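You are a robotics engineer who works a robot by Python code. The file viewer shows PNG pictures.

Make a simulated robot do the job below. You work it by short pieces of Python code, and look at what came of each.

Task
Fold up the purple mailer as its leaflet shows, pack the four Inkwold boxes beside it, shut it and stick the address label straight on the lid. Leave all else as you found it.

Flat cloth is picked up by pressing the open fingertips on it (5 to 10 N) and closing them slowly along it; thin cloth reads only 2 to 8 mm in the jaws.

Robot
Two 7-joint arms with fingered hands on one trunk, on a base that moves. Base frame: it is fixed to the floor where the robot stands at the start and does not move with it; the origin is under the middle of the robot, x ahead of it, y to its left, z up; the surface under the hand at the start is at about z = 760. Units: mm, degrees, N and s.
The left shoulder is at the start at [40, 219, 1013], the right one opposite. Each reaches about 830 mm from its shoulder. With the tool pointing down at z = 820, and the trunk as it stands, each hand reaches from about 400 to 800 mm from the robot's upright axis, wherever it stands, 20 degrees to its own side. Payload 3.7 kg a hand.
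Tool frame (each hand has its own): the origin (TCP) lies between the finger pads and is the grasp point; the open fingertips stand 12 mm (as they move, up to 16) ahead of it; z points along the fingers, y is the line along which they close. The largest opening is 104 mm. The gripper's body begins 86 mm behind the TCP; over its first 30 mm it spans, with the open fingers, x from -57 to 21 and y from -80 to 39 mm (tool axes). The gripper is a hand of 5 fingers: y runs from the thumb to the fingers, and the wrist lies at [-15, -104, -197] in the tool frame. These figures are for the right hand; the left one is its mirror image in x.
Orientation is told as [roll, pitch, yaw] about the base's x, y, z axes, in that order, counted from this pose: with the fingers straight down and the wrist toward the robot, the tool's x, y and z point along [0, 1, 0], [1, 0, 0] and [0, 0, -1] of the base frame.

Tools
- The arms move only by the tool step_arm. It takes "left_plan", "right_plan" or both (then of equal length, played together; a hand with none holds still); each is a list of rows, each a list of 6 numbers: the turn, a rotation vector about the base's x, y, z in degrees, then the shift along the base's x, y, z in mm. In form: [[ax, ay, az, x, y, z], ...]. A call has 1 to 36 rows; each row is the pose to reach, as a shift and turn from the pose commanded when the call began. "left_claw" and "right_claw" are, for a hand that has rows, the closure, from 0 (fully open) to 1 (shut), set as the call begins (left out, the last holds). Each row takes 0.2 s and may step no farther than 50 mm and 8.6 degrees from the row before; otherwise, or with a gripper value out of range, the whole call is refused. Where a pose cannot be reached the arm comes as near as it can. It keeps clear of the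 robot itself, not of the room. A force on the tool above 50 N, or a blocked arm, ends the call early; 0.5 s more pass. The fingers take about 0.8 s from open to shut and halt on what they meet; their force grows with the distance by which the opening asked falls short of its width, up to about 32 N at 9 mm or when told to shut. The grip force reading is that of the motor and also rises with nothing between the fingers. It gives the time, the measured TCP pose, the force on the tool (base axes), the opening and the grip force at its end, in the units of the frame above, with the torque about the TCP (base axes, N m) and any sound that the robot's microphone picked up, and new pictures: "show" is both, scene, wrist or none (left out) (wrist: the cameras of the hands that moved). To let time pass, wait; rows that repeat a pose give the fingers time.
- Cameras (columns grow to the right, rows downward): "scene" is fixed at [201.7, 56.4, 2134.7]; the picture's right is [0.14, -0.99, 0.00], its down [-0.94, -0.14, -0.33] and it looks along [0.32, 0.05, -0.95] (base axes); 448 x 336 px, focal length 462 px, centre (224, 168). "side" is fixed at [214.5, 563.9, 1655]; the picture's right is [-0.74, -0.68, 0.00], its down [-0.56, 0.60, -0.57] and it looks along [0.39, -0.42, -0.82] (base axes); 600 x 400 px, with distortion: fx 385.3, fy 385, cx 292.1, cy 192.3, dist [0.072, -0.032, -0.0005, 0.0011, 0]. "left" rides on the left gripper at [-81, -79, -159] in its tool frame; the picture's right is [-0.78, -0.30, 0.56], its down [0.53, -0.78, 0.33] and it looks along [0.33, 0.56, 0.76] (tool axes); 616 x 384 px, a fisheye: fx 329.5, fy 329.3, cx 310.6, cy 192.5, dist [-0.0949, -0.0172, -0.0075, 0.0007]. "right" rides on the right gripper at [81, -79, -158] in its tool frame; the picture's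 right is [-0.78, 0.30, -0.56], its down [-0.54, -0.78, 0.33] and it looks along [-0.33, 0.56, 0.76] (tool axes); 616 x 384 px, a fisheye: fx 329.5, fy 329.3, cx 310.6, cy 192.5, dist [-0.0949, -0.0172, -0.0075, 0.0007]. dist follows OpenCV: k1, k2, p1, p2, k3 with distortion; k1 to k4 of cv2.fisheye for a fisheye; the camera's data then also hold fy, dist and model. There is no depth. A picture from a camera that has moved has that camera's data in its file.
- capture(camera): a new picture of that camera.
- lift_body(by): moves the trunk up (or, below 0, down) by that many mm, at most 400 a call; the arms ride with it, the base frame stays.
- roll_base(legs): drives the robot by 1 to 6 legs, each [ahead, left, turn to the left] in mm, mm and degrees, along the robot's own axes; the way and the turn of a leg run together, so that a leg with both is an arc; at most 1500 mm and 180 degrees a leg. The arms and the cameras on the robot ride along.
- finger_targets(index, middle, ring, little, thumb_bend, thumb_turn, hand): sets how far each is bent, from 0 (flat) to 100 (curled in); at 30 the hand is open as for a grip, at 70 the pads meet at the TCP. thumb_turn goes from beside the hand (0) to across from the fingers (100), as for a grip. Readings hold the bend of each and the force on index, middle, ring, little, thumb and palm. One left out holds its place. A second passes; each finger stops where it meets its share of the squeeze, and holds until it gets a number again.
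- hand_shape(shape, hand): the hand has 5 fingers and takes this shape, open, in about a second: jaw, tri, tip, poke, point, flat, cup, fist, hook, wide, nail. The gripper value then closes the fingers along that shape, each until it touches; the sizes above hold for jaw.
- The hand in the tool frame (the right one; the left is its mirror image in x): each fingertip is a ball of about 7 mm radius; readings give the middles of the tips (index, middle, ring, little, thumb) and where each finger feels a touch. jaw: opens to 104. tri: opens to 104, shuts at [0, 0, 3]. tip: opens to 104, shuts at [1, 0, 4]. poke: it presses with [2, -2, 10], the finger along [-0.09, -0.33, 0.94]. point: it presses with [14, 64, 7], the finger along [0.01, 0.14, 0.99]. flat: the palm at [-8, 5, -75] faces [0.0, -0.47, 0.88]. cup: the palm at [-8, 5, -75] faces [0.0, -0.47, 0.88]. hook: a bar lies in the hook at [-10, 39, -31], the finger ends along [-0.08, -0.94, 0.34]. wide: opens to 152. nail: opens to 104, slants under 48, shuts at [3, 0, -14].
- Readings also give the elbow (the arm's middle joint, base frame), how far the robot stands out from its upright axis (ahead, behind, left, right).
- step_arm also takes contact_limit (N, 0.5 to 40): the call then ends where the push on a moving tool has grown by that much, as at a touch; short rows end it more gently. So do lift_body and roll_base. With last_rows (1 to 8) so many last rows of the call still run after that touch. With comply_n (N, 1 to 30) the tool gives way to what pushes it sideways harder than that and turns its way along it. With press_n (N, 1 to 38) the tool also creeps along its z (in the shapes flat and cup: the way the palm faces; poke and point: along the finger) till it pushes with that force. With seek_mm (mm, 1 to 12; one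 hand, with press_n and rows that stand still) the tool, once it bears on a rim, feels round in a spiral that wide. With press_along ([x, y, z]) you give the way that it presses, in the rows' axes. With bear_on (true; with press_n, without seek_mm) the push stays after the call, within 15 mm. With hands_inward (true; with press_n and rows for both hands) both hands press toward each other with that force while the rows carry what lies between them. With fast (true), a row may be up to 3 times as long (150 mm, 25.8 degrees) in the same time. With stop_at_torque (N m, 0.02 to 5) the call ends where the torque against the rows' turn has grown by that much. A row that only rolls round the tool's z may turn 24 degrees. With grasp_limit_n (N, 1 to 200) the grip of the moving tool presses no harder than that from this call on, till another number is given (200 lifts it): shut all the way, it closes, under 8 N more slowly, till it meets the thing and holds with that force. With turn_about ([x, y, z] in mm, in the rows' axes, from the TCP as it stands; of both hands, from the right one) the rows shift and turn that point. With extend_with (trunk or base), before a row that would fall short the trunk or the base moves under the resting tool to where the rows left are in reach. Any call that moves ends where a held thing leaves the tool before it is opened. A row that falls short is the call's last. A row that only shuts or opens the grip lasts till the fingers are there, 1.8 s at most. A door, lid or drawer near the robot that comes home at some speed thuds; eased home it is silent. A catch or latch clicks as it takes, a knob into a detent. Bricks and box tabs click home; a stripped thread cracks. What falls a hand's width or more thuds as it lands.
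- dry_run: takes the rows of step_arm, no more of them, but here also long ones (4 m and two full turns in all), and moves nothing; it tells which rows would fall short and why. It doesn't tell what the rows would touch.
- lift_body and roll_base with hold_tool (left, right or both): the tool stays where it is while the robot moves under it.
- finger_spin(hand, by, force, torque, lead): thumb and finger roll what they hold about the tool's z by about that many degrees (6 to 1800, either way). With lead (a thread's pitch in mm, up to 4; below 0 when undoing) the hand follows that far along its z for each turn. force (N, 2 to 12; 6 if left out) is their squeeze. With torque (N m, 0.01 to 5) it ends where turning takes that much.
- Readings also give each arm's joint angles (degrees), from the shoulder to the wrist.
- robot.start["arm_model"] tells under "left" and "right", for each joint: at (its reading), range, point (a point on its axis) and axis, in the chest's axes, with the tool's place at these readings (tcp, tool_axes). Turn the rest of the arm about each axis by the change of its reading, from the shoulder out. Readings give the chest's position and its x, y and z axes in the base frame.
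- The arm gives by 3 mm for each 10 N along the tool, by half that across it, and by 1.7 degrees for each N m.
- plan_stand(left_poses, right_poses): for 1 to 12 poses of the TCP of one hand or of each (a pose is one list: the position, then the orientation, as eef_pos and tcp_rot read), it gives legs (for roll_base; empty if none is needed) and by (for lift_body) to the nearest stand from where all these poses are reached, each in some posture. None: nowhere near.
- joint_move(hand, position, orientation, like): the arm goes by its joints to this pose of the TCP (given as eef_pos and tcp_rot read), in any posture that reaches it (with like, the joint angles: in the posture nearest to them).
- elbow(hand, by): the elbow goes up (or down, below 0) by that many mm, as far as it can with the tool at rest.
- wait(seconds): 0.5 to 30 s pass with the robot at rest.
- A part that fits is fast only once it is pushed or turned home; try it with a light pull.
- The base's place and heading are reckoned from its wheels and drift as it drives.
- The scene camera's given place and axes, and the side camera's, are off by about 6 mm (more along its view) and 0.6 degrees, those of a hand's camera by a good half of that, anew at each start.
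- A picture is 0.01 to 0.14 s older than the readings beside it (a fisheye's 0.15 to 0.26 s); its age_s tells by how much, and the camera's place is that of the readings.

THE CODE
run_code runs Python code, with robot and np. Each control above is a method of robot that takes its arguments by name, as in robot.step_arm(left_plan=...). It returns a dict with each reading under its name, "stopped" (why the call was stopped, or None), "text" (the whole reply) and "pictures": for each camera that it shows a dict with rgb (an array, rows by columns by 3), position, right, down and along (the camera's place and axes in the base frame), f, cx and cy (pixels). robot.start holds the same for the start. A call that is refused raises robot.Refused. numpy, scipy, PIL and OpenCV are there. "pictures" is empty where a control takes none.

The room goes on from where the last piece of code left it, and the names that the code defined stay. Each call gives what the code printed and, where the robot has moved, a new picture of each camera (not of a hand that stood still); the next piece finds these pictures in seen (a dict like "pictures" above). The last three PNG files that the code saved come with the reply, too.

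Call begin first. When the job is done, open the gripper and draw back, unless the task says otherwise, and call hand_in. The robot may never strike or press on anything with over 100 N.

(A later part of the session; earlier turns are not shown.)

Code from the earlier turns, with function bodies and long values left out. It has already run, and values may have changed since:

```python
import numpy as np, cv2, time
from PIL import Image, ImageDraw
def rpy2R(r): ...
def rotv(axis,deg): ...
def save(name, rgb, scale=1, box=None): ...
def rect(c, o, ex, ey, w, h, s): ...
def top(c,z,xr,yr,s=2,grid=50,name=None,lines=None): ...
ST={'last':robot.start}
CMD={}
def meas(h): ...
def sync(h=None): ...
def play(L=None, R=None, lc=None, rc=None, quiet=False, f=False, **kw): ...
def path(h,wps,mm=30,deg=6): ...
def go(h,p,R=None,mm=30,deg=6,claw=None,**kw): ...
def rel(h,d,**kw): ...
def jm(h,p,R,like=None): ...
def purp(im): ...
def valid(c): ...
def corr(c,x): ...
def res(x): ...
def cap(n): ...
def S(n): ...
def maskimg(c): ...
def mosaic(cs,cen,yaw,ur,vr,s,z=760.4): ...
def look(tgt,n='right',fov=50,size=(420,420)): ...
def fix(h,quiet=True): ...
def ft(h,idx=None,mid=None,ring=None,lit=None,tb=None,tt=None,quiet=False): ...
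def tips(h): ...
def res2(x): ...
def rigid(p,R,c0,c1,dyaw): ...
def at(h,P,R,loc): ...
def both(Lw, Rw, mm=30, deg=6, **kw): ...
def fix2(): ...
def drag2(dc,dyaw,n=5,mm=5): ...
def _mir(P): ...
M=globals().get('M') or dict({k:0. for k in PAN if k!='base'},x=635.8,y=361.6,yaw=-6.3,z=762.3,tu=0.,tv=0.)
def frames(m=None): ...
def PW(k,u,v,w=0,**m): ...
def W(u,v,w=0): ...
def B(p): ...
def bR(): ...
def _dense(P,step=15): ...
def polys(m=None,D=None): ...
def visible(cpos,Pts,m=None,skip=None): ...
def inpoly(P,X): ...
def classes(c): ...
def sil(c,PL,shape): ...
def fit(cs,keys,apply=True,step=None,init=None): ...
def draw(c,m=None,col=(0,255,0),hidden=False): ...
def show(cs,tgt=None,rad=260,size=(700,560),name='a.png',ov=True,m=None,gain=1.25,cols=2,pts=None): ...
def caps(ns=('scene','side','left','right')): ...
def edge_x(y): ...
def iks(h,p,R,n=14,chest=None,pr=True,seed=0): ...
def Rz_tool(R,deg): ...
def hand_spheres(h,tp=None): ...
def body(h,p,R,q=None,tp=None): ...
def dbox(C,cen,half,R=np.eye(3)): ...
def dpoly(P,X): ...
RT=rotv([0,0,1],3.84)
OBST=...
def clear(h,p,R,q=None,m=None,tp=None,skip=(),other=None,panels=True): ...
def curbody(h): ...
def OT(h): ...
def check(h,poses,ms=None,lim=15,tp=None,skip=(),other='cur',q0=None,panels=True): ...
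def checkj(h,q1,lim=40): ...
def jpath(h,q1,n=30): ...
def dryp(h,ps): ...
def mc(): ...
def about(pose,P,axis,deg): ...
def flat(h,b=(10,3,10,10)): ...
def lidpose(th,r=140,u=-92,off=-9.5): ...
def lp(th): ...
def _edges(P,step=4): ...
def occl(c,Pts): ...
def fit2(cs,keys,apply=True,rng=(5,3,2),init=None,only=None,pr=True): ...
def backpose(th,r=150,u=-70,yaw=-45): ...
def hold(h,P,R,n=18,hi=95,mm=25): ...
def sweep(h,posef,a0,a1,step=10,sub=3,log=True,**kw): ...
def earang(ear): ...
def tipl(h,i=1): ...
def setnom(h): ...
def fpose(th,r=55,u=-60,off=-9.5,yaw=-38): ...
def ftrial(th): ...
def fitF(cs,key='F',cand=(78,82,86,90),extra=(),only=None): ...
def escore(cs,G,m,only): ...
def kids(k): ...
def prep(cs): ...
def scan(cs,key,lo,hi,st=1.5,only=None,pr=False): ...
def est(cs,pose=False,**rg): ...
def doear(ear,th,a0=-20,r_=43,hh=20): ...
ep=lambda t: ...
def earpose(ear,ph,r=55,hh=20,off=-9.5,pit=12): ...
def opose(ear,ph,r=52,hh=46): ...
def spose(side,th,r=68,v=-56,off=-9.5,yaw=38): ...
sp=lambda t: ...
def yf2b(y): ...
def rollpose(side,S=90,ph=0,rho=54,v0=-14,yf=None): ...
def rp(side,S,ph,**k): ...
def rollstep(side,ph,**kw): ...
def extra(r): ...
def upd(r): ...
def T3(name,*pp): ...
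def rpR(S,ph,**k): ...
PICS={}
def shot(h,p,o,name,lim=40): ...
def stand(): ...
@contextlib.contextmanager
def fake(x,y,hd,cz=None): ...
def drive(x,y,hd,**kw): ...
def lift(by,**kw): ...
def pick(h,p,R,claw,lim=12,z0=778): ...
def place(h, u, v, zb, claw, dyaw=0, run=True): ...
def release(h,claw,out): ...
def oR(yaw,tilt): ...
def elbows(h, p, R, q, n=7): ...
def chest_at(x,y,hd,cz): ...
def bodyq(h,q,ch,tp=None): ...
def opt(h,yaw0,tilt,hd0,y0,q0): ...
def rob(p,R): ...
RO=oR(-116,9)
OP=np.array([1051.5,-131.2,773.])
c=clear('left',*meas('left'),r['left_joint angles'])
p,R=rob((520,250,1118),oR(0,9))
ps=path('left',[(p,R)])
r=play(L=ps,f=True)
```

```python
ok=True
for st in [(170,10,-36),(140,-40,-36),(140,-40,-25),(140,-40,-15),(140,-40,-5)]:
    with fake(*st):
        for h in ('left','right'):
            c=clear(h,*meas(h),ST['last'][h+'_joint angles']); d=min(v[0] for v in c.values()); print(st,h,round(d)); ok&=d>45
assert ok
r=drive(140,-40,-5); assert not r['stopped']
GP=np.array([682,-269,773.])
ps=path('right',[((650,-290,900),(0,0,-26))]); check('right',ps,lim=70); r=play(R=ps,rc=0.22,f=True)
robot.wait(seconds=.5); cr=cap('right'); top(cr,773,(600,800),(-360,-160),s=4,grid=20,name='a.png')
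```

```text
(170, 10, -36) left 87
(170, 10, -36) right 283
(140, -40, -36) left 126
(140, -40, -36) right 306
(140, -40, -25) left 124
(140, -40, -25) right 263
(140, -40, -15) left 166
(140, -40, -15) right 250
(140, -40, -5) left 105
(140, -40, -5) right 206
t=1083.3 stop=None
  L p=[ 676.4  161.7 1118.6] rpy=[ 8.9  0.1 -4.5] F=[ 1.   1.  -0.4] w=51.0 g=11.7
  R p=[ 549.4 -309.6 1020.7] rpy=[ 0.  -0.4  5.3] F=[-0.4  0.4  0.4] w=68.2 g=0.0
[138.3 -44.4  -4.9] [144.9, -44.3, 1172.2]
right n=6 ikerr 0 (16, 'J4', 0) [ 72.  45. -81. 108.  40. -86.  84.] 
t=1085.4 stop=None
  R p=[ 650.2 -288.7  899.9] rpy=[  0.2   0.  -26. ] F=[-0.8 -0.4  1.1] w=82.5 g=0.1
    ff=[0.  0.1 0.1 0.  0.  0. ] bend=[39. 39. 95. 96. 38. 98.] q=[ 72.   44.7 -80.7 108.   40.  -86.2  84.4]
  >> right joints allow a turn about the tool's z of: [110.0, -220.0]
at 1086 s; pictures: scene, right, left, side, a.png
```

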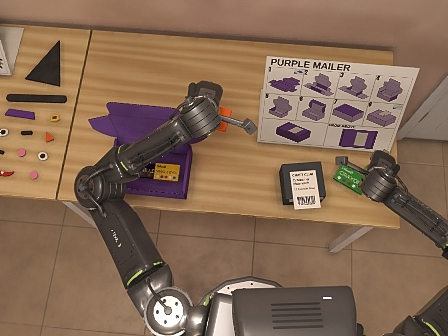

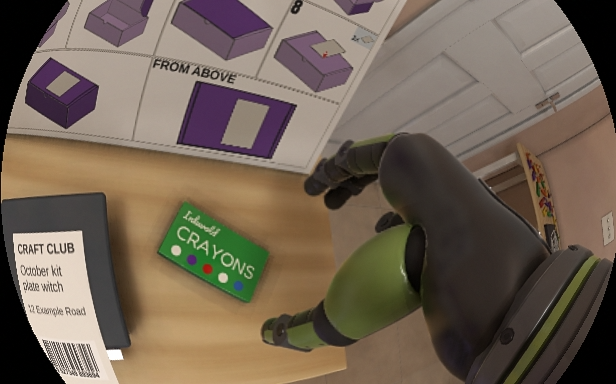

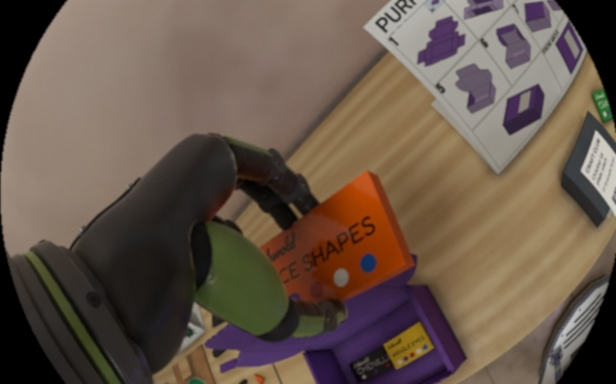

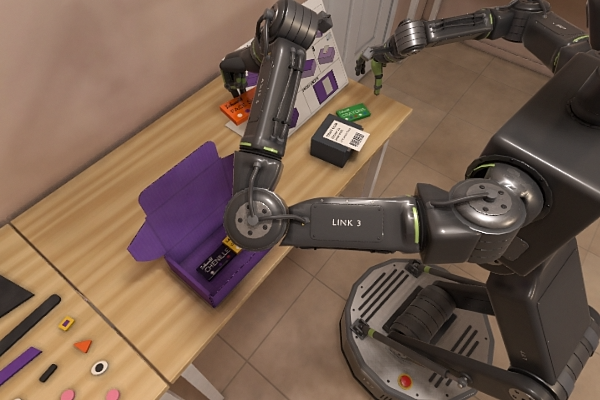

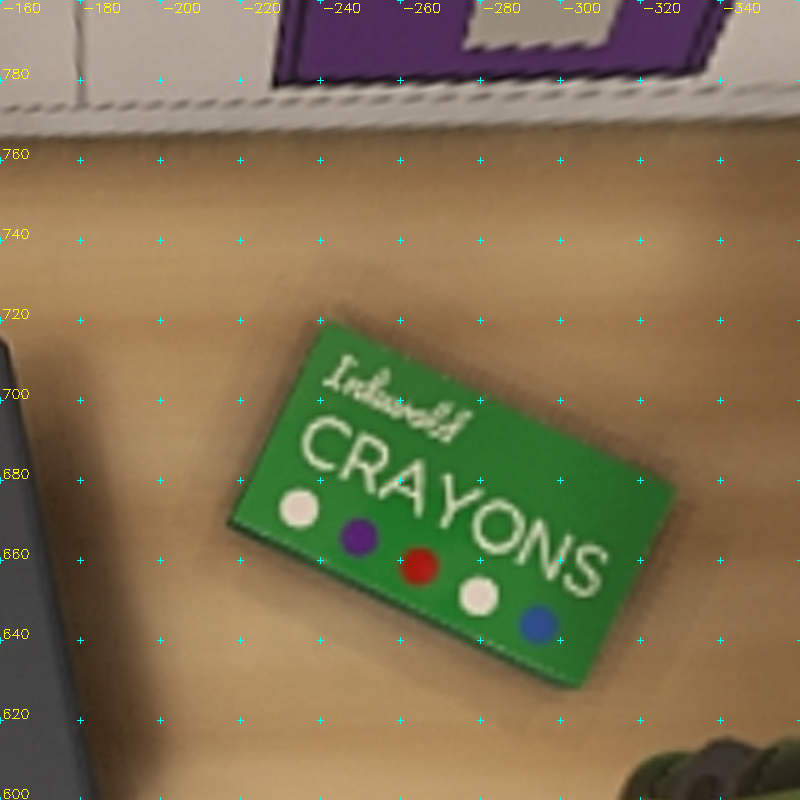

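```python
PICS['g1']=cr
up=RT@rotv([0,1,0],29.7)@np.array([0,0,1.]); rt=RT@np.array([0,-1,0.])
o=np.array([768-9.5,37-8.5,761.])
save('a.png',rect(cr,o+up*210+rt*0,rt,-up,430,215,3))
ps=path('right',[((674.4,-273.6,815),(0,0,-25.9))],mm=20); check('right',ps,lim=50); play(R=ps,quiet=True)
r=pick('right',(674.4,-273.6),(0,0,-25.9),0.22)
if 45<r['right_gripper_width']<58:
    rel('right',[0,0,30],mm=10,quiet=True)
    r=go('right',(650,-270,930),(0,0,-10),f=True)
```

```text
right n=5 ikerr 0 (31, 'J6', 0) [ 65.  38. -85.  95.  32. -77.  87.] table:43(tip1@4)
t=1090.9 stop=stopped in row 6 (right hand): the force on the tool changed by as much as was asked; the commanded pose now lies on the row's line, as far along as the tool got
  R p=[ 674.6 -270.1  771.3] rpy=[  0.1  -0.1 -26. ] F=[-0.9  0.5  1. ] w=82.0 g=0.0
  >> right joints allow a turn about the tool's z of: [100.0, -60.0]
  >> stopped in row 6 (right hand): the force on the tool changed by as much as was asked; the commanded pose now lies on the row's line, as far along as the tool got
touch z 771.3
t=1093.9 stop=None
  R p=[ 674.7 -274.8  773.2] rpy=[  0.    0.1 -25.9] F=[ 0.1 -0.1 -0.8] w=48.7 g=11.7
    ff=[ 5.9  5.7  0.   0.  11.6  0.1] bend=[ 53.  53. 100. 100.  51. 100.] q=[ 60.4  36.1 -85.5  91.1  27.6 -72.8  87.9]
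  >> right joints allow a turn about the tool's z of: [100.0, -60.0]
[[8.2, 29.6, 4.1], [-9.1, 29.1, 3.9], [-25.3, -6.3, -63.1], [-36.3, -7.6, -68.3], [-1.3, -36.5, 3.6]] [[7.8, 24.3, 4.1], [-9.9, 24.0, 3.1], None, None, [0.0, -32.1, 3.4]]
t=1096.4 stop=None
  R p=[ 646.8 -271.8  930.8] rpy=[ -0.4   0.1 -10.1] F=[ 0.1  0.4 -0.1] w=48.6 g=11.9
    ff=[ 6.   5.6  0.1  0.1 11.6  0.1] bend=[ 53.  53. 100. 100.  51. 100.] q=[ 74.   47.  -78.1 110.8  45.4 -80.1  69.4]
  >> right joints allow a turn about the tool's z of: [120.0, -210.0]
at 1096 s; pictures: scene, right, side, a.png
```

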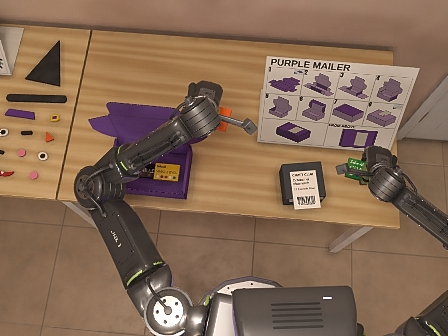

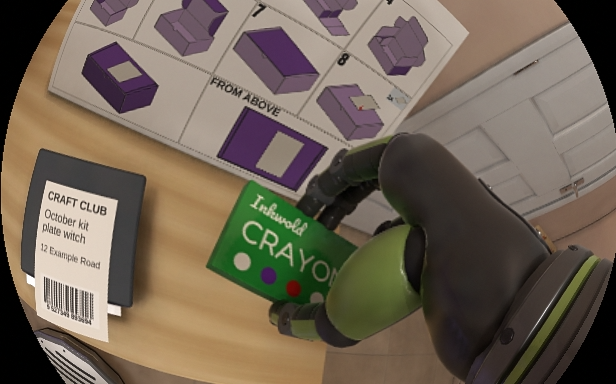

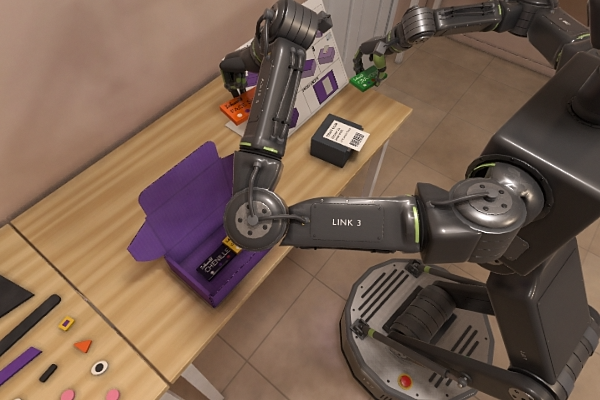

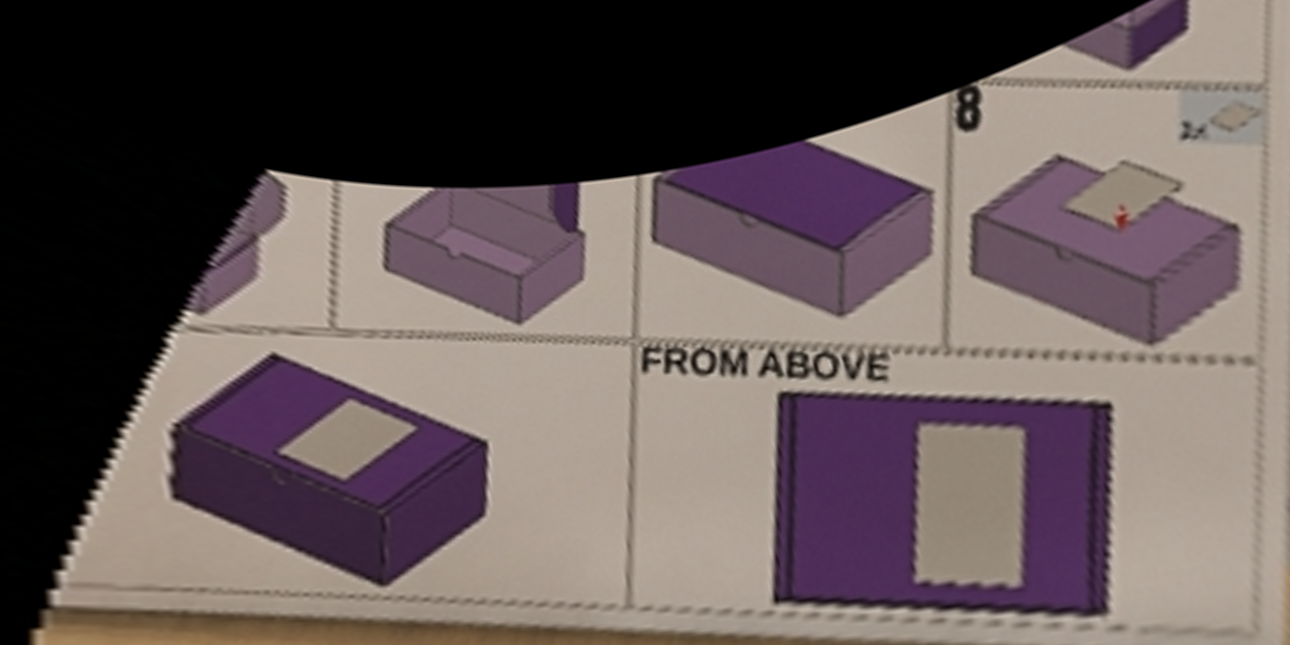

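```python
r=drive(85,340,1.5); assert not r['stopped']
pl=path('left',[((570,580,930),oR(2,9))]); pr=path('right',[((580,140,930),(0,0,2))]); check('left',pl,lim=70); check('right',pr,lim=70)
play(L=pl,R=pr)
robot.wait(seconds=.5); cs=caps()
m1=fit2(cs[:2],['x','y','yaw'],apply=False); m2=fit2(cs[2:],['x','y','yaw'],apply=False,rng=(9,6,4,2),init=dict(x=615,y=342))
show(cs,m=m2)
```

```text
t=1099.4 stop=None
  L p=[ 592.9  610.2 1117.5] rpy=[8.7 0.1 1.7] F=[-0.1 -0.5 -0.6] w=51.1 g=11.9
  R p=[612.  176.2 930.9] rpy=[-0.4  0.2 -4. ] F=[-0.3  0.1 -0.1] w=48.6 g=12.2
[ 87.8 350.2   1.3] [86.4, 346.9, 1172.5]
left n=7 ikerr 0 (12, 'J6', 0) [ 60.  50. -63. 118.  39. -90.  56.] 
right n=2 ikerr 0 (26, 'J4', 1) [ 72.  57. -78. 118.  48. -73.  63.] fR:61(f0@0)
t=1101.1 stop=None
  L p=[571.7 577.  932.7] rpy=[9.  0.3 1.6] F=[-0.1 -0.8 -0.8] w=51.1 g=11.7
  R p=[580.9 138.3 930. ] rpy=[-0.1 -0.2  1.9] F=[ 0.  -0.3 -0.2] w=48.6 g=12.0
  >> left joints allow a turn about the tool's z of: [220.0, -110.0]
  >> right joints allow a turn about the tool's z of: [120.0, -210.0]
fit2 x=619.4 y=349.8 yaw=2.0 n 1671 med 0.20
fit2 x=616.1 y=335.2 yaw=0.8 n 1135 med 0.58
at 1102 s; pictures: scene, right, left, side, a.png
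```

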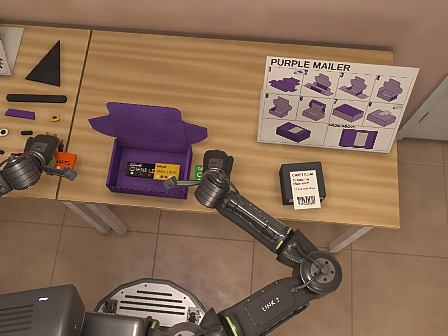

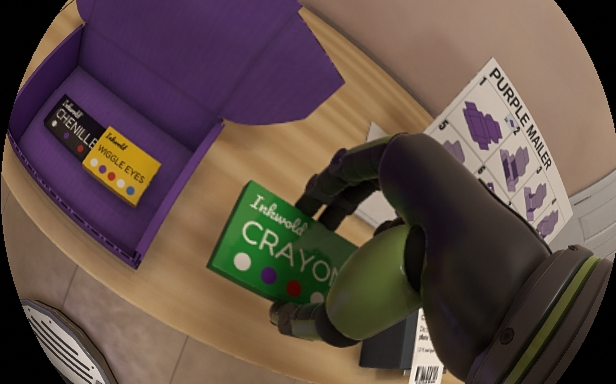

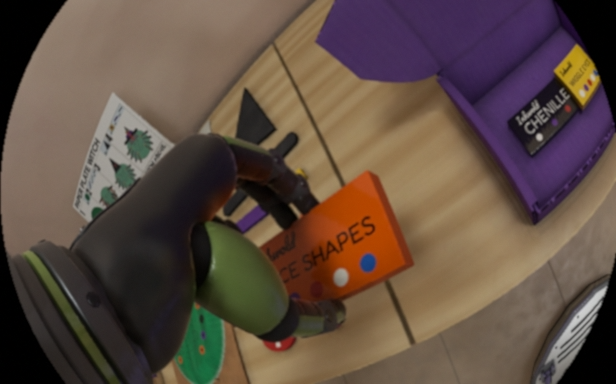

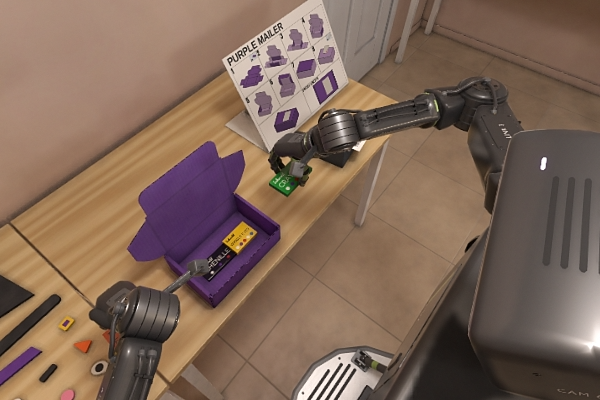

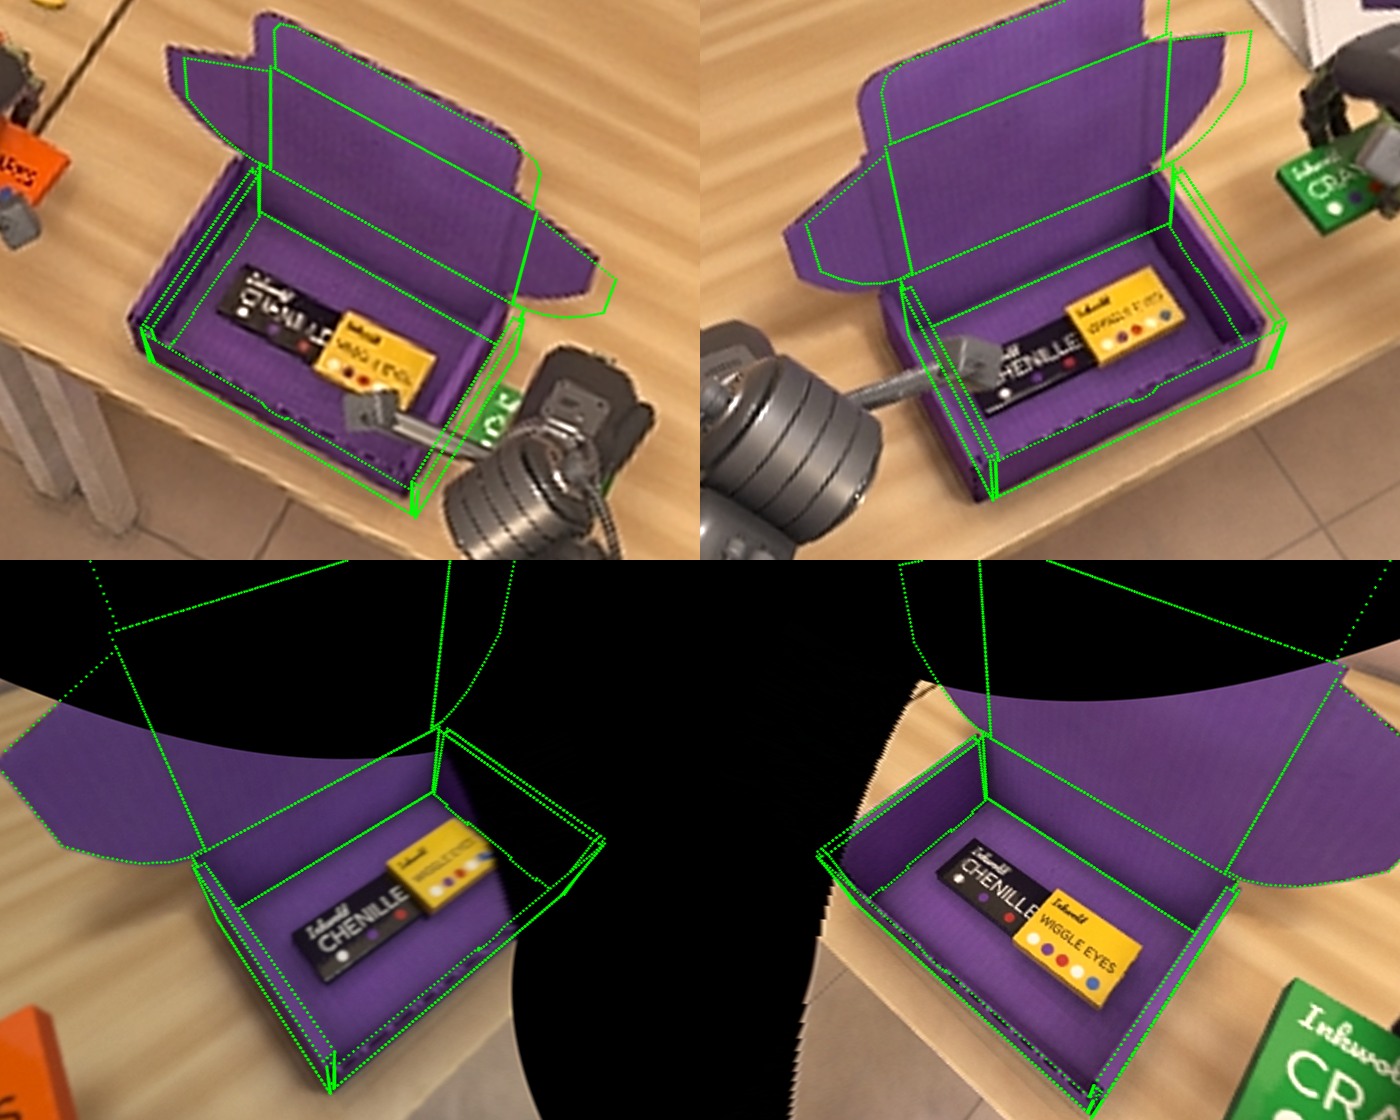

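```python
if '_cap0' not in globals(): _cap0=cap
REG={'R':np.eye(3),'t':np.zeros(3)}
def regcam(c):
    c=dict(c); c['position']=REG['R']@np.array(c['position'])+REG['t']
    for k in ('right','down','along'): c[k]=REG['R']@np.array(c[k])
    return c
def cap(n):
    c=_cap0(n); return regcam(c) if n in('scene','side') else c
def rereg(m1,m2):
    Rz=rotv([0,0,1],m2['yaw']-m1['yaw']); t=np.array([m2['x'],m2['y'],0])-Rz@np.array([m1['x'],m1['y'],0])
    REG['R']=Rz@REG['R']; REG['t']=Rz@REG['t']+t
    for k,(c,hf,Rb) in list(OBST.items()): OBST[k]=(Rz@np.array(c,float)+t,hf,Rz@Rb)
    M.update(m2)
OBST['leaflet']=([858,-178,893],[7,224,156],RT@rotv([0,1,0],29.7))
rereg(m1,m2)
cs=caps(); fit2(cs,['x','y','yaw','F','B','lid','fL','fR','tuck'])
def mtop(c,w,name=None,s=4,ur=(-125,125),vr=(-85,85),g=20):
    Rb=bR(); im=rect(c,W(ur[0],vr[1],w),Rb[:,0],-Rb[:,1],ur[1]-ur[0],vr[1]-vr[0],s).copy()
    im=np.clip(im*1.3,0,255).astype(np.uint8)
    for u in range(int(np.ceil(ur[0]/g))*g,ur[1]+1,g):
        cv2.putText(im,str(u),(int((u-ur[0])*s)-10,12),0,.4,(255,255,0),1)
        for v in range(int(np.ceil(vr[0]/g))*g,vr[1]+1,g):
            cv2.drawMarker(im,(int((u-ur[0])*s),int((vr[1]-v)*s)),(0,255,255),cv2.MARKER_CROSS,7,1)
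            if u==int(np.ceil(ur[0]/g))*g: cv2.putText(im,str(v),(2,int((vr[1]-v)*s)-3),0,.4,(255,255,0),1)
    if name: Image.fromarray(im).save(name)
    return im
Image.fromarray(np.vstack([mtop(cs[3],24),mtop(cs[2],12)])).save('a.png')
```

```text
fit2 x=616.1 y=335.2 yaw=0.8 F=87.4 B=86.1 lid=-0.9(?2) fL=10.0(?2) fR=0.7(?2) tuck=3.0(?2) n 2794 med 0.28
at 1102 s; pictures: a.png
```

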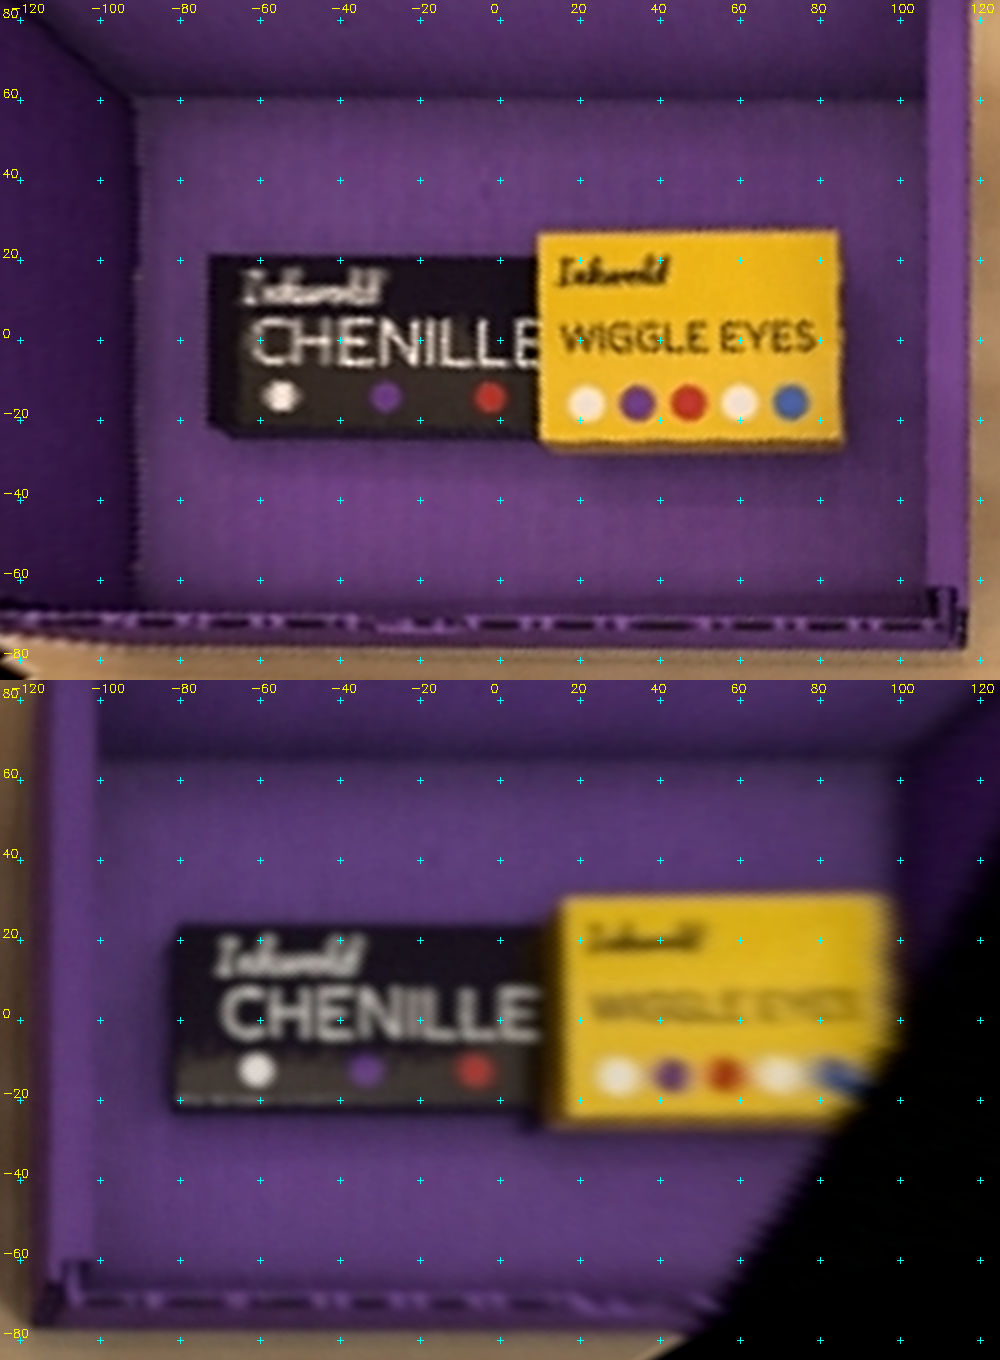

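```python
r=place('right',-41,4,13,0.33)
w=B(meas('right')[0])[2]
if r['stopped'] and w<30:
    release('right',0.33,(560,130,930))
robot.wait(seconds=.5); cr=cap('right'); mtop(cr,24,'a.png')
```

```text
right n=18 ikerr 0 (27, 'J4', 0) [ 65.  12. -88.  83.  29. -75.  80.] table:28(tip1@17) base:27(tip1@17) F:21(th@17) B:17(f1@17) lid:18(f1@17) other:4(cam@11)
t=1108.5 stop=stopped in row 9 (right hand): the force on the tool changed by as much as was asked; the commanded pose now lies on the row's line, as far along as the tool got
  R p=[620.8 374.2 788.5] rpy=[0.1 0.  0.9] F=[-0.2 -0.7  0.8] w=48.9 g=11.7
  >> right joints allow a turn about the tool's z of: [80.0, -120.0]
  >> stopped in row 9 (right hand): the force on the tool changed by as much as was asked; the commanded pose now lies on the row's line, as far along as the tool got
touch at w [-38.9   5.2  26.2]
right n=14 ikerr 0 (21, 'J4', 13) [ 70.  61. -76. 123.  47. -75.  65.] B:10(f1@0) lid:10(f1@0) other:4(cam@4)
t=1114.1 stop=None
  R p=[559.4 129.9 929.7] rpy=[ 0.2 -0.1  0.9] F=[0.8 0.6 0.3] w=70.0 g=0.1
  >> right joints allow a turn about the tool's z of: [110.0, -220.0]
at 1115 s; pictures: scene, right, side, a.png
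```

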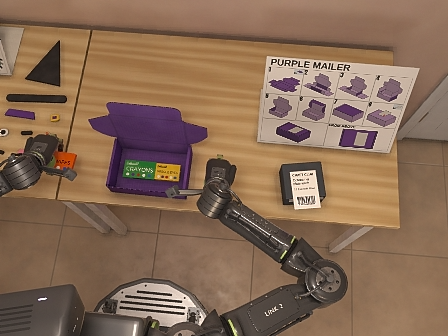

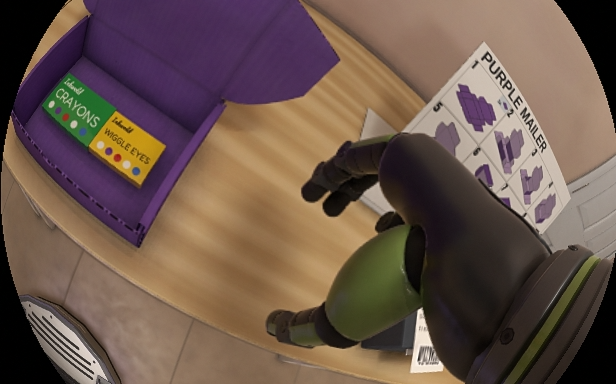

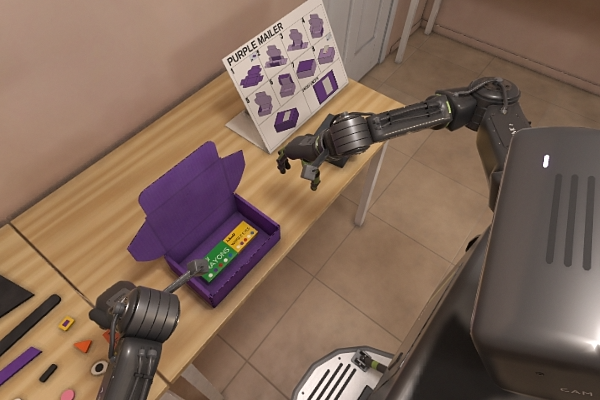

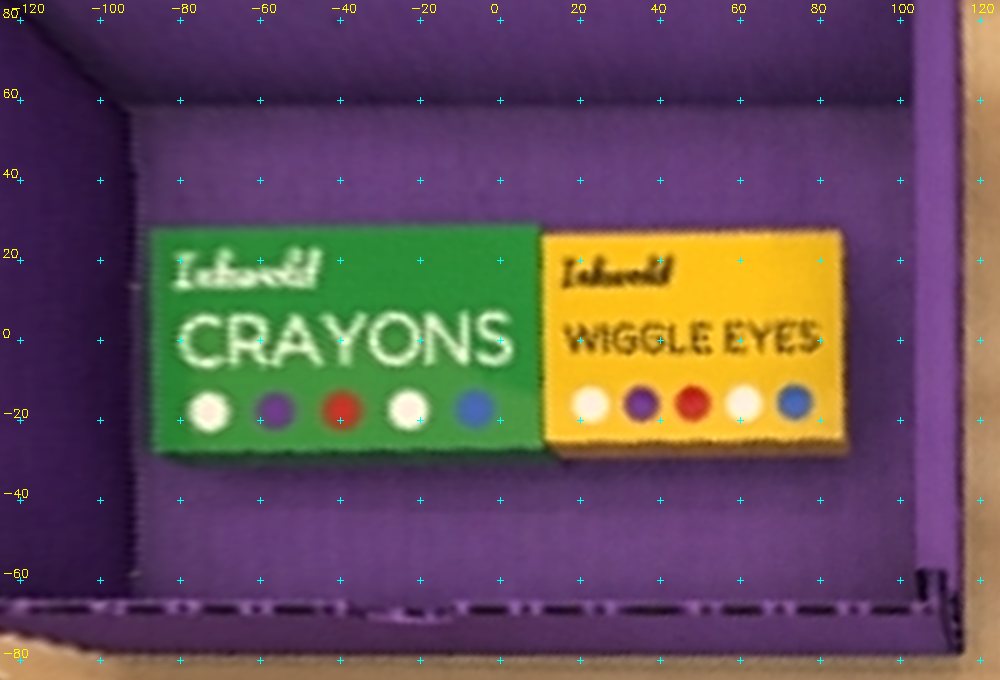

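```python
go('right',(560,70,940),None,quiet=True)
R=oR(M['yaw']+1.5,9)
ps=path('left',[(W(0,3,135),R),(W(0,3,50),R)],mm=20); check('left',ps,lim=40); r=play(L=ps,quiet=True)
r=go('left',W(0,3,28),R,mm=2,contact_limit=2.5); w=B(meas('left')[0]); print(w)
if r['stopped'] and w[2]<43:
    release('left',0.32,(560,590,940))
robot.wait(seconds=.5); cs=caps(); show(cs,tgt=W(0,0,20),rad=170,ov=False)
```

```text
left n=18 ikerr 0 (17, 'J6', 7) [ 59.   5. -79.  79.  21. -86.  69.] table:39(tip0@17) base:39(tip0@17) F:25(th@17) B:20(f0@17) lid:19(f1@17)
t=1122.8 stop=stopped in row 10 (left hand): the force on the tool changed by as much as was asked; the commanded pose now lies on the row's line, as far along as the tool got
  L p=[620.3 333.5 800.4] rpy=[9.1 0.3 1.6] F=[-0.8  0.2  0.7] w=51.0 g=12.4
  >> left joints allow a turn about the tool's z of: [110.0, -60.0]
  >> stopped in row 10 (left hand): the force on the tool changed by as much as was asked; the commanded pose now lies on the row's line, as far along as the tool got
[ 1.8  4.2 38.1]
left n=14 ikerr 0 (17, 'J6', 6) [ 60.  53. -61. 120.  41. -90.  55.] B:13(f1@0) lid:12(f1@0)
t=1128.4 stop=None
  L p=[559.9 590.2 939.7] rpy=[9.  0.  1.9] F=[-0.2  0.1 -0.2] w=70.5 g=0.1
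  >> left joints allow a turn about the tool's z of: [220.0, -110.0]
at 1129 s; pictures: scene, right, left, side, a.png
```

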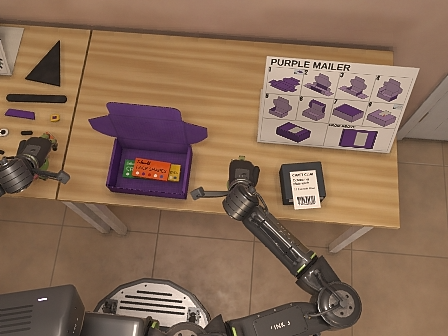

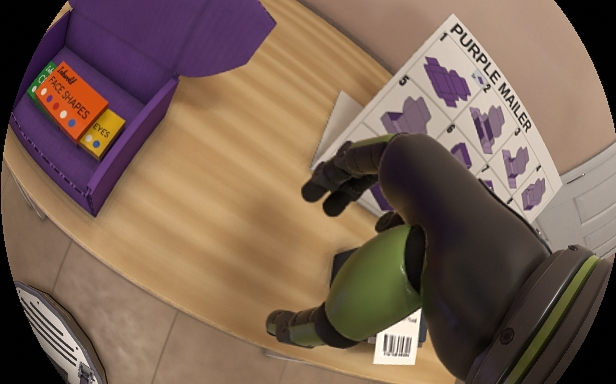

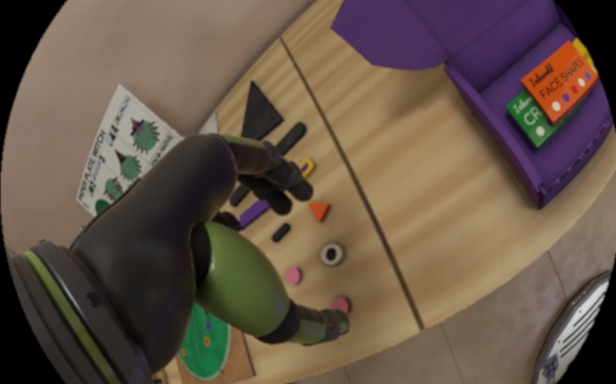

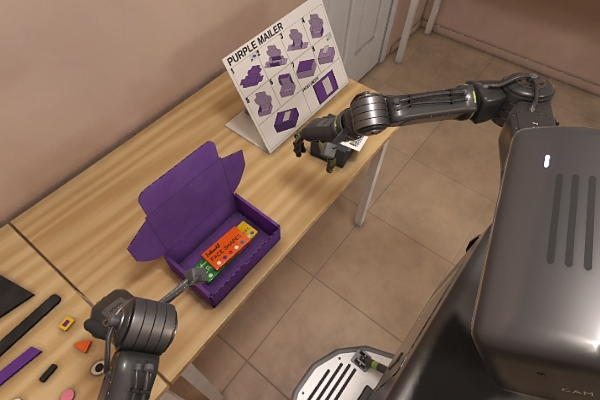

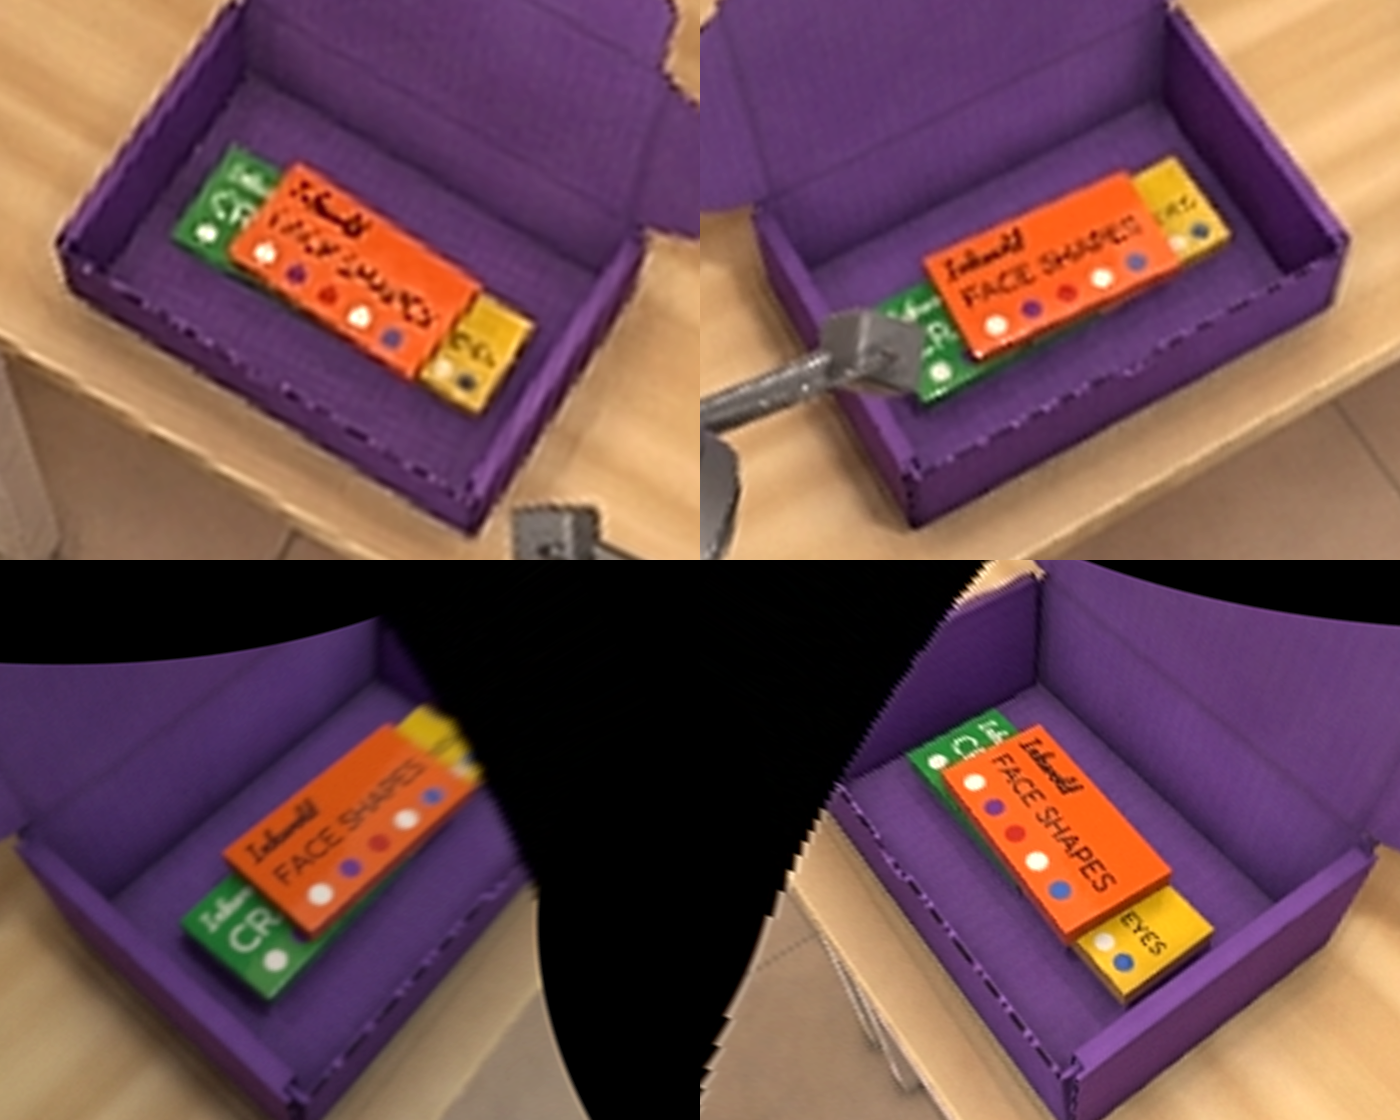

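```python
fit2(cs,['x','y','yaw','B','lid','fL','fR','tuck'])
r=upd(robot.hand_shape(shape='point',hand='right')); sync(); print(r['right_fingertips'],r['right_bend'])
TP=np.array(r['right_fingertips'])
r=play(L=[CMD['left']]*5,lc=1.0,quiet=True); print(r['left_fingertips'],r['left_grasp_force'])
def bRot(rpy): return rotv([0,0,1],M['yaw'])@rpy2R(rpy)
def flappose(h,th,s=42,vf=205,yaw=None,tilt=14,gap=0,lid=None,loc=None):
    sg=1 if h=='right' else -1; k='fR' if h=='right' else 'fL'
    m={k:th}
    if lid is not None: m['lid']=lid
    P=PW(k,sg*(104+s),vf,-1.5-7-gap,**m); n=-frames(m)[k][0][:,2]
    yaw=70-th*0.35 if yaw is None else yaw
    R=rotv(np.cross([0,0,1],n),tilt)@bRot((0,0,sg*yaw))
    loc=TP[0]*[sg,1,1] if loc is None else loc
    return P-R@loc,R
RH=bRot((0,-8,-25)); PH=W(-8,0,37+11)
q=check('left',path('left',[(PH+[0,0,90],RH),(PH,RH)]),lim=40,other=None)
ob=body('left',PH,RH,q)
A=np.arange(0,126,5.)
ps=[flappose('right',a) for a in A]
pre=path('right',[(flappose('right',0,s=110,gap=15)[0]+[0,0,20],ps[0][1]),flappose('right',0,gap=15)])
q=check('right',pre,lim=40,other=ob)
check('right',ps,[dict(fR=a) for a in A],lim=40,other=ob,q0=q,skip=[('fR','tip0')])
```

```text
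fit2 x=616.2 y=335.8 yaw=0.6 B=83.2 lid=3.3(?2) fL=11.8(?2) fR=1.8(?2) tuck=2.0(?2) n 2778 med 0.30
[[14.0, 65.5, -1.9], [-10.0, -8.0, -51.6], [-25.7, -9.4, -55.9], [-38.0, -9.5, -61.6], [18.7, 33.9, -27.6]] [27.0, 97.0, 96.0, 97.0, 100.0, 62.0]
[[-9.0, 3.3, 3.9], [9.5, 1.9, 3.2], [25.0, -6.2, -64.1], [35.4, -6.2, -69.3], [1.0, -3.8, 2.7]] 12.3
left n=12 ikerr 0 (25, 'J4', 0) [ 51.  21. -72.  92.  23. -59.  47.] table:39(tip4@11) base:39(tip4@11) F:26(th@11)
right n=15 ikerr 24 (6, 'J4', 14) [ 81.  14. -67.   8. 103. -85. -75.] fR:8(tip4@14)
right n=26 ikerr 164 (3, 'J4', 1) [ 74.   9. -54.   5.  99. -71. -49.] lid:35(tip0@25) fR:0(tip4@0)
at 1134 s; pictures: scene, right, left, side
```

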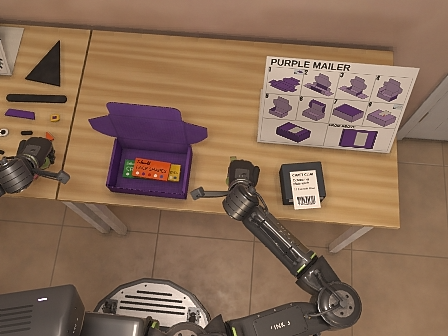

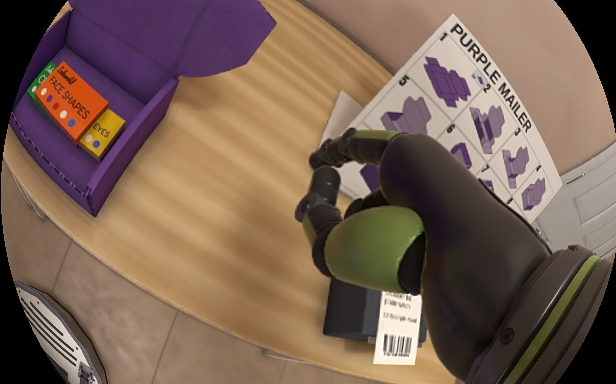

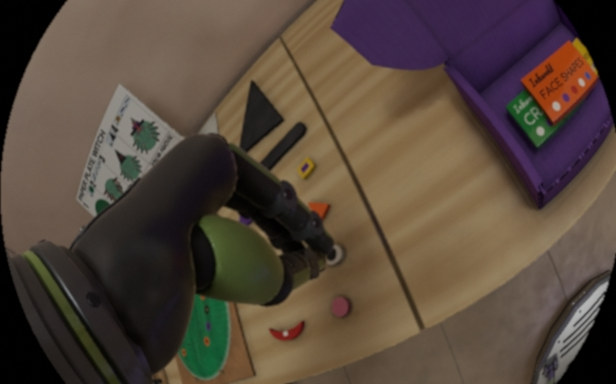

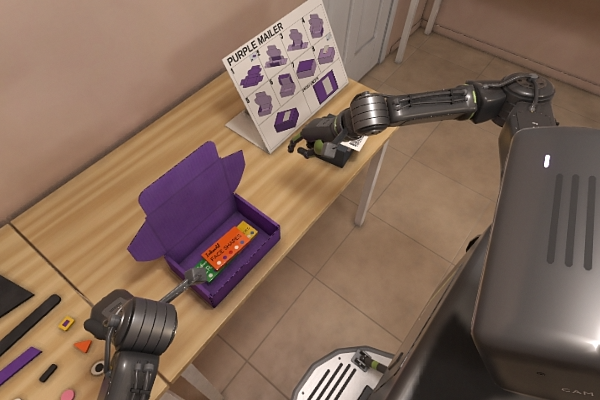

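```python
r=upd(robot.hand_shape(shape='jaw',hand='right')); sync(); TP=np.array(r['right_fingertips']); print(TP)
def flappose(h,th,s=42,vf=205,yaw=10,roll=None,pitch=-5,gap=0,lid=None,loc=None):
    sg=1 if h=='right' else -1; k='fR' if h=='right' else 'fL'
    m={k:th}
    if lid is not None: m['lid']=lid
    P=PW(k,sg*(104+s),vf,-1.5-7-gap,**m)
    roll=10+th*0.1 if roll is None else roll
    R=bRot((sg*roll,pitch,sg*yaw))
    loc=TP[0]*[sg,1,1] if loc is None else loc
    return P-R@loc,R
print(flappose('right',0)[1][:,2])
for pitch in (-5,5):
  for RH in (bRot((0,-8,-25)),bRot((-12,-8,-10)),bRot((-20,-10,0))):
    q=check('left',path('left',[(PH+[0,0,90],RH),(PH,RH)]),lim=40,other=None)
    ob=body('left',PH,RH,q)
    ps=[flappose('right',a,pitch=pitch) for a in A]
    pre=path('right',[flappose('right',0,s=100,gap=-60,pitch=pitch),flappose('right',0,s=100,gap=15,pitch=pitch),flappose('right',0,gap=15,pitch=pitch)])
    q=check('right',pre,lim=40,other=ob)
    check('right',ps,[dict(fR=a) for a in A],lim=40,other=ob,q0=q,skip=[('fR','tip')])
```

```text
[[  6.4  58.8   2.4]
 [-11.7  51.2   4.4]
 [-27.2  54.6   1.3]
 [-43.8  46.6 -14.7]
 [  1.2 -55.6   3.9]]
[ 0.1  0.2 -1. ]
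left n=12 ikerr 0 (25, 'J4', 0) [ 51.  21. -72.  92.  23. -59.  47.] table:39(tip4@11) base:39(tip4@11) F:26(th@11)
right n=8 ikerr 0 (26, 'J4', 0) [ 66.  48. -76.  94.  53. -49.  46.] fR:-8(f0@7)
right n=26 ikerr 0 (36, 'J4', 21) [ 60.  51. -74. 107.  50. -45.  59.] SR:38(tip4@23) tR:37(tip4@25) iR:38(tip4@25) lid:32(tip2@25) fR:-10(f0@5)
left n=12 ikerr 0 (25, 'J4', 0) [ 47.  22. -68.  94.  19. -59.  63.] table:38(tip1@11) base:38(tip1@11) F:27(th@11)
right n=8 ikerr 0 (26, 'J4', 0) [ 66.  48. -76.  94.  53. -49.  46.] fR:-8(f0@7)
right n=26 ikerr 0 (36, 'J4', 21) [ 60.  51. -74. 107.  50. -45.  59.] SR:38(tip4@23) tR:37(tip4@25) iR:38(tip4@25) lid:32(tip2@25) fR:-10(f0@5)
left n=12 ikerr 0 (24, 'J4', 0) [ 43.  22. -66.  96.  11. -58.  76.] table:37(tip1@11) base:36(tip1@11) F:25(th@11) tL:37(f3@11) iL:37(f3@11)
right n=8 ikerr 0 (26, 'J4', 0) [ 66.  48. -76.  94.  53. -49.  46.] fR:-8(f0@7)
right n=26 ikerr 0 (36, 'J4', 21) [ 60.  51. -74. 107.  50. -45.  59.] SR:38(tip4@23) tR:37(tip4@25) iR:38(tip4@25) lid:32(tip2@25) fR:-10(f0@5)
left n=12 ikerr 0 (25, 'J4', 0) [ 51.  21. -72.  92.  23. -59.  47.] table:39(tip4@11) base:39(tip4@11) F:26(th@11)
right n=8 ikerr 0 (28, 'J4', 0) [ 71.  44. -75.  86.  65. -59.  38.] fR:-3(f0@7)
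right n=26 ikerr 0 (41, 'J4', 18) [ 65.  48. -73. 101.  64. -54.  53.] tR:40(tip2@25) lid:28(f0@25) fR:-10(f0@0)
left n=12 ikerr 0 (25, 'J4', 0) [ 47.  22. -68.  94.  19. -59.  63.] table:38(tip1@11) base:38(tip1@11) F:27(th@11)
right n=8 ikerr 0 (28, 'J4', 0) [ 71.  44. -75.  86.  65. -59.  38.] fR:-3(f0@7)
right n=26 ikerr 0 (41, 'J4', 18) [ 65.  48. -73. 101.  64. -54.  53.] tR:40(tip2@25) lid:28(f0@25) fR:-10(f0@0)
left n=12 ikerr 0 (24, 'J4', 0) [ 43.  22. -66.  96.  11. -58.  76.] table:37(tip1@11) base:36(tip1@11) F:25(th@11) tL:37(f3@11) iL:37(f3@11)
right n=8 ikerr 0 (28, 'J4', 0) [ 71.  44. -75.  86.  65. -59.  38.] fR:-3(f0@7)
right n=26 ikerr 0 (41, 'J4', 18) [ 65.  48. -73. 101.  64. -54.  53.] tR:40(tip2@25) lid:28(f0@25) fR:-10(f0@0)
at 1136 s; pictures: scene, right, side
```

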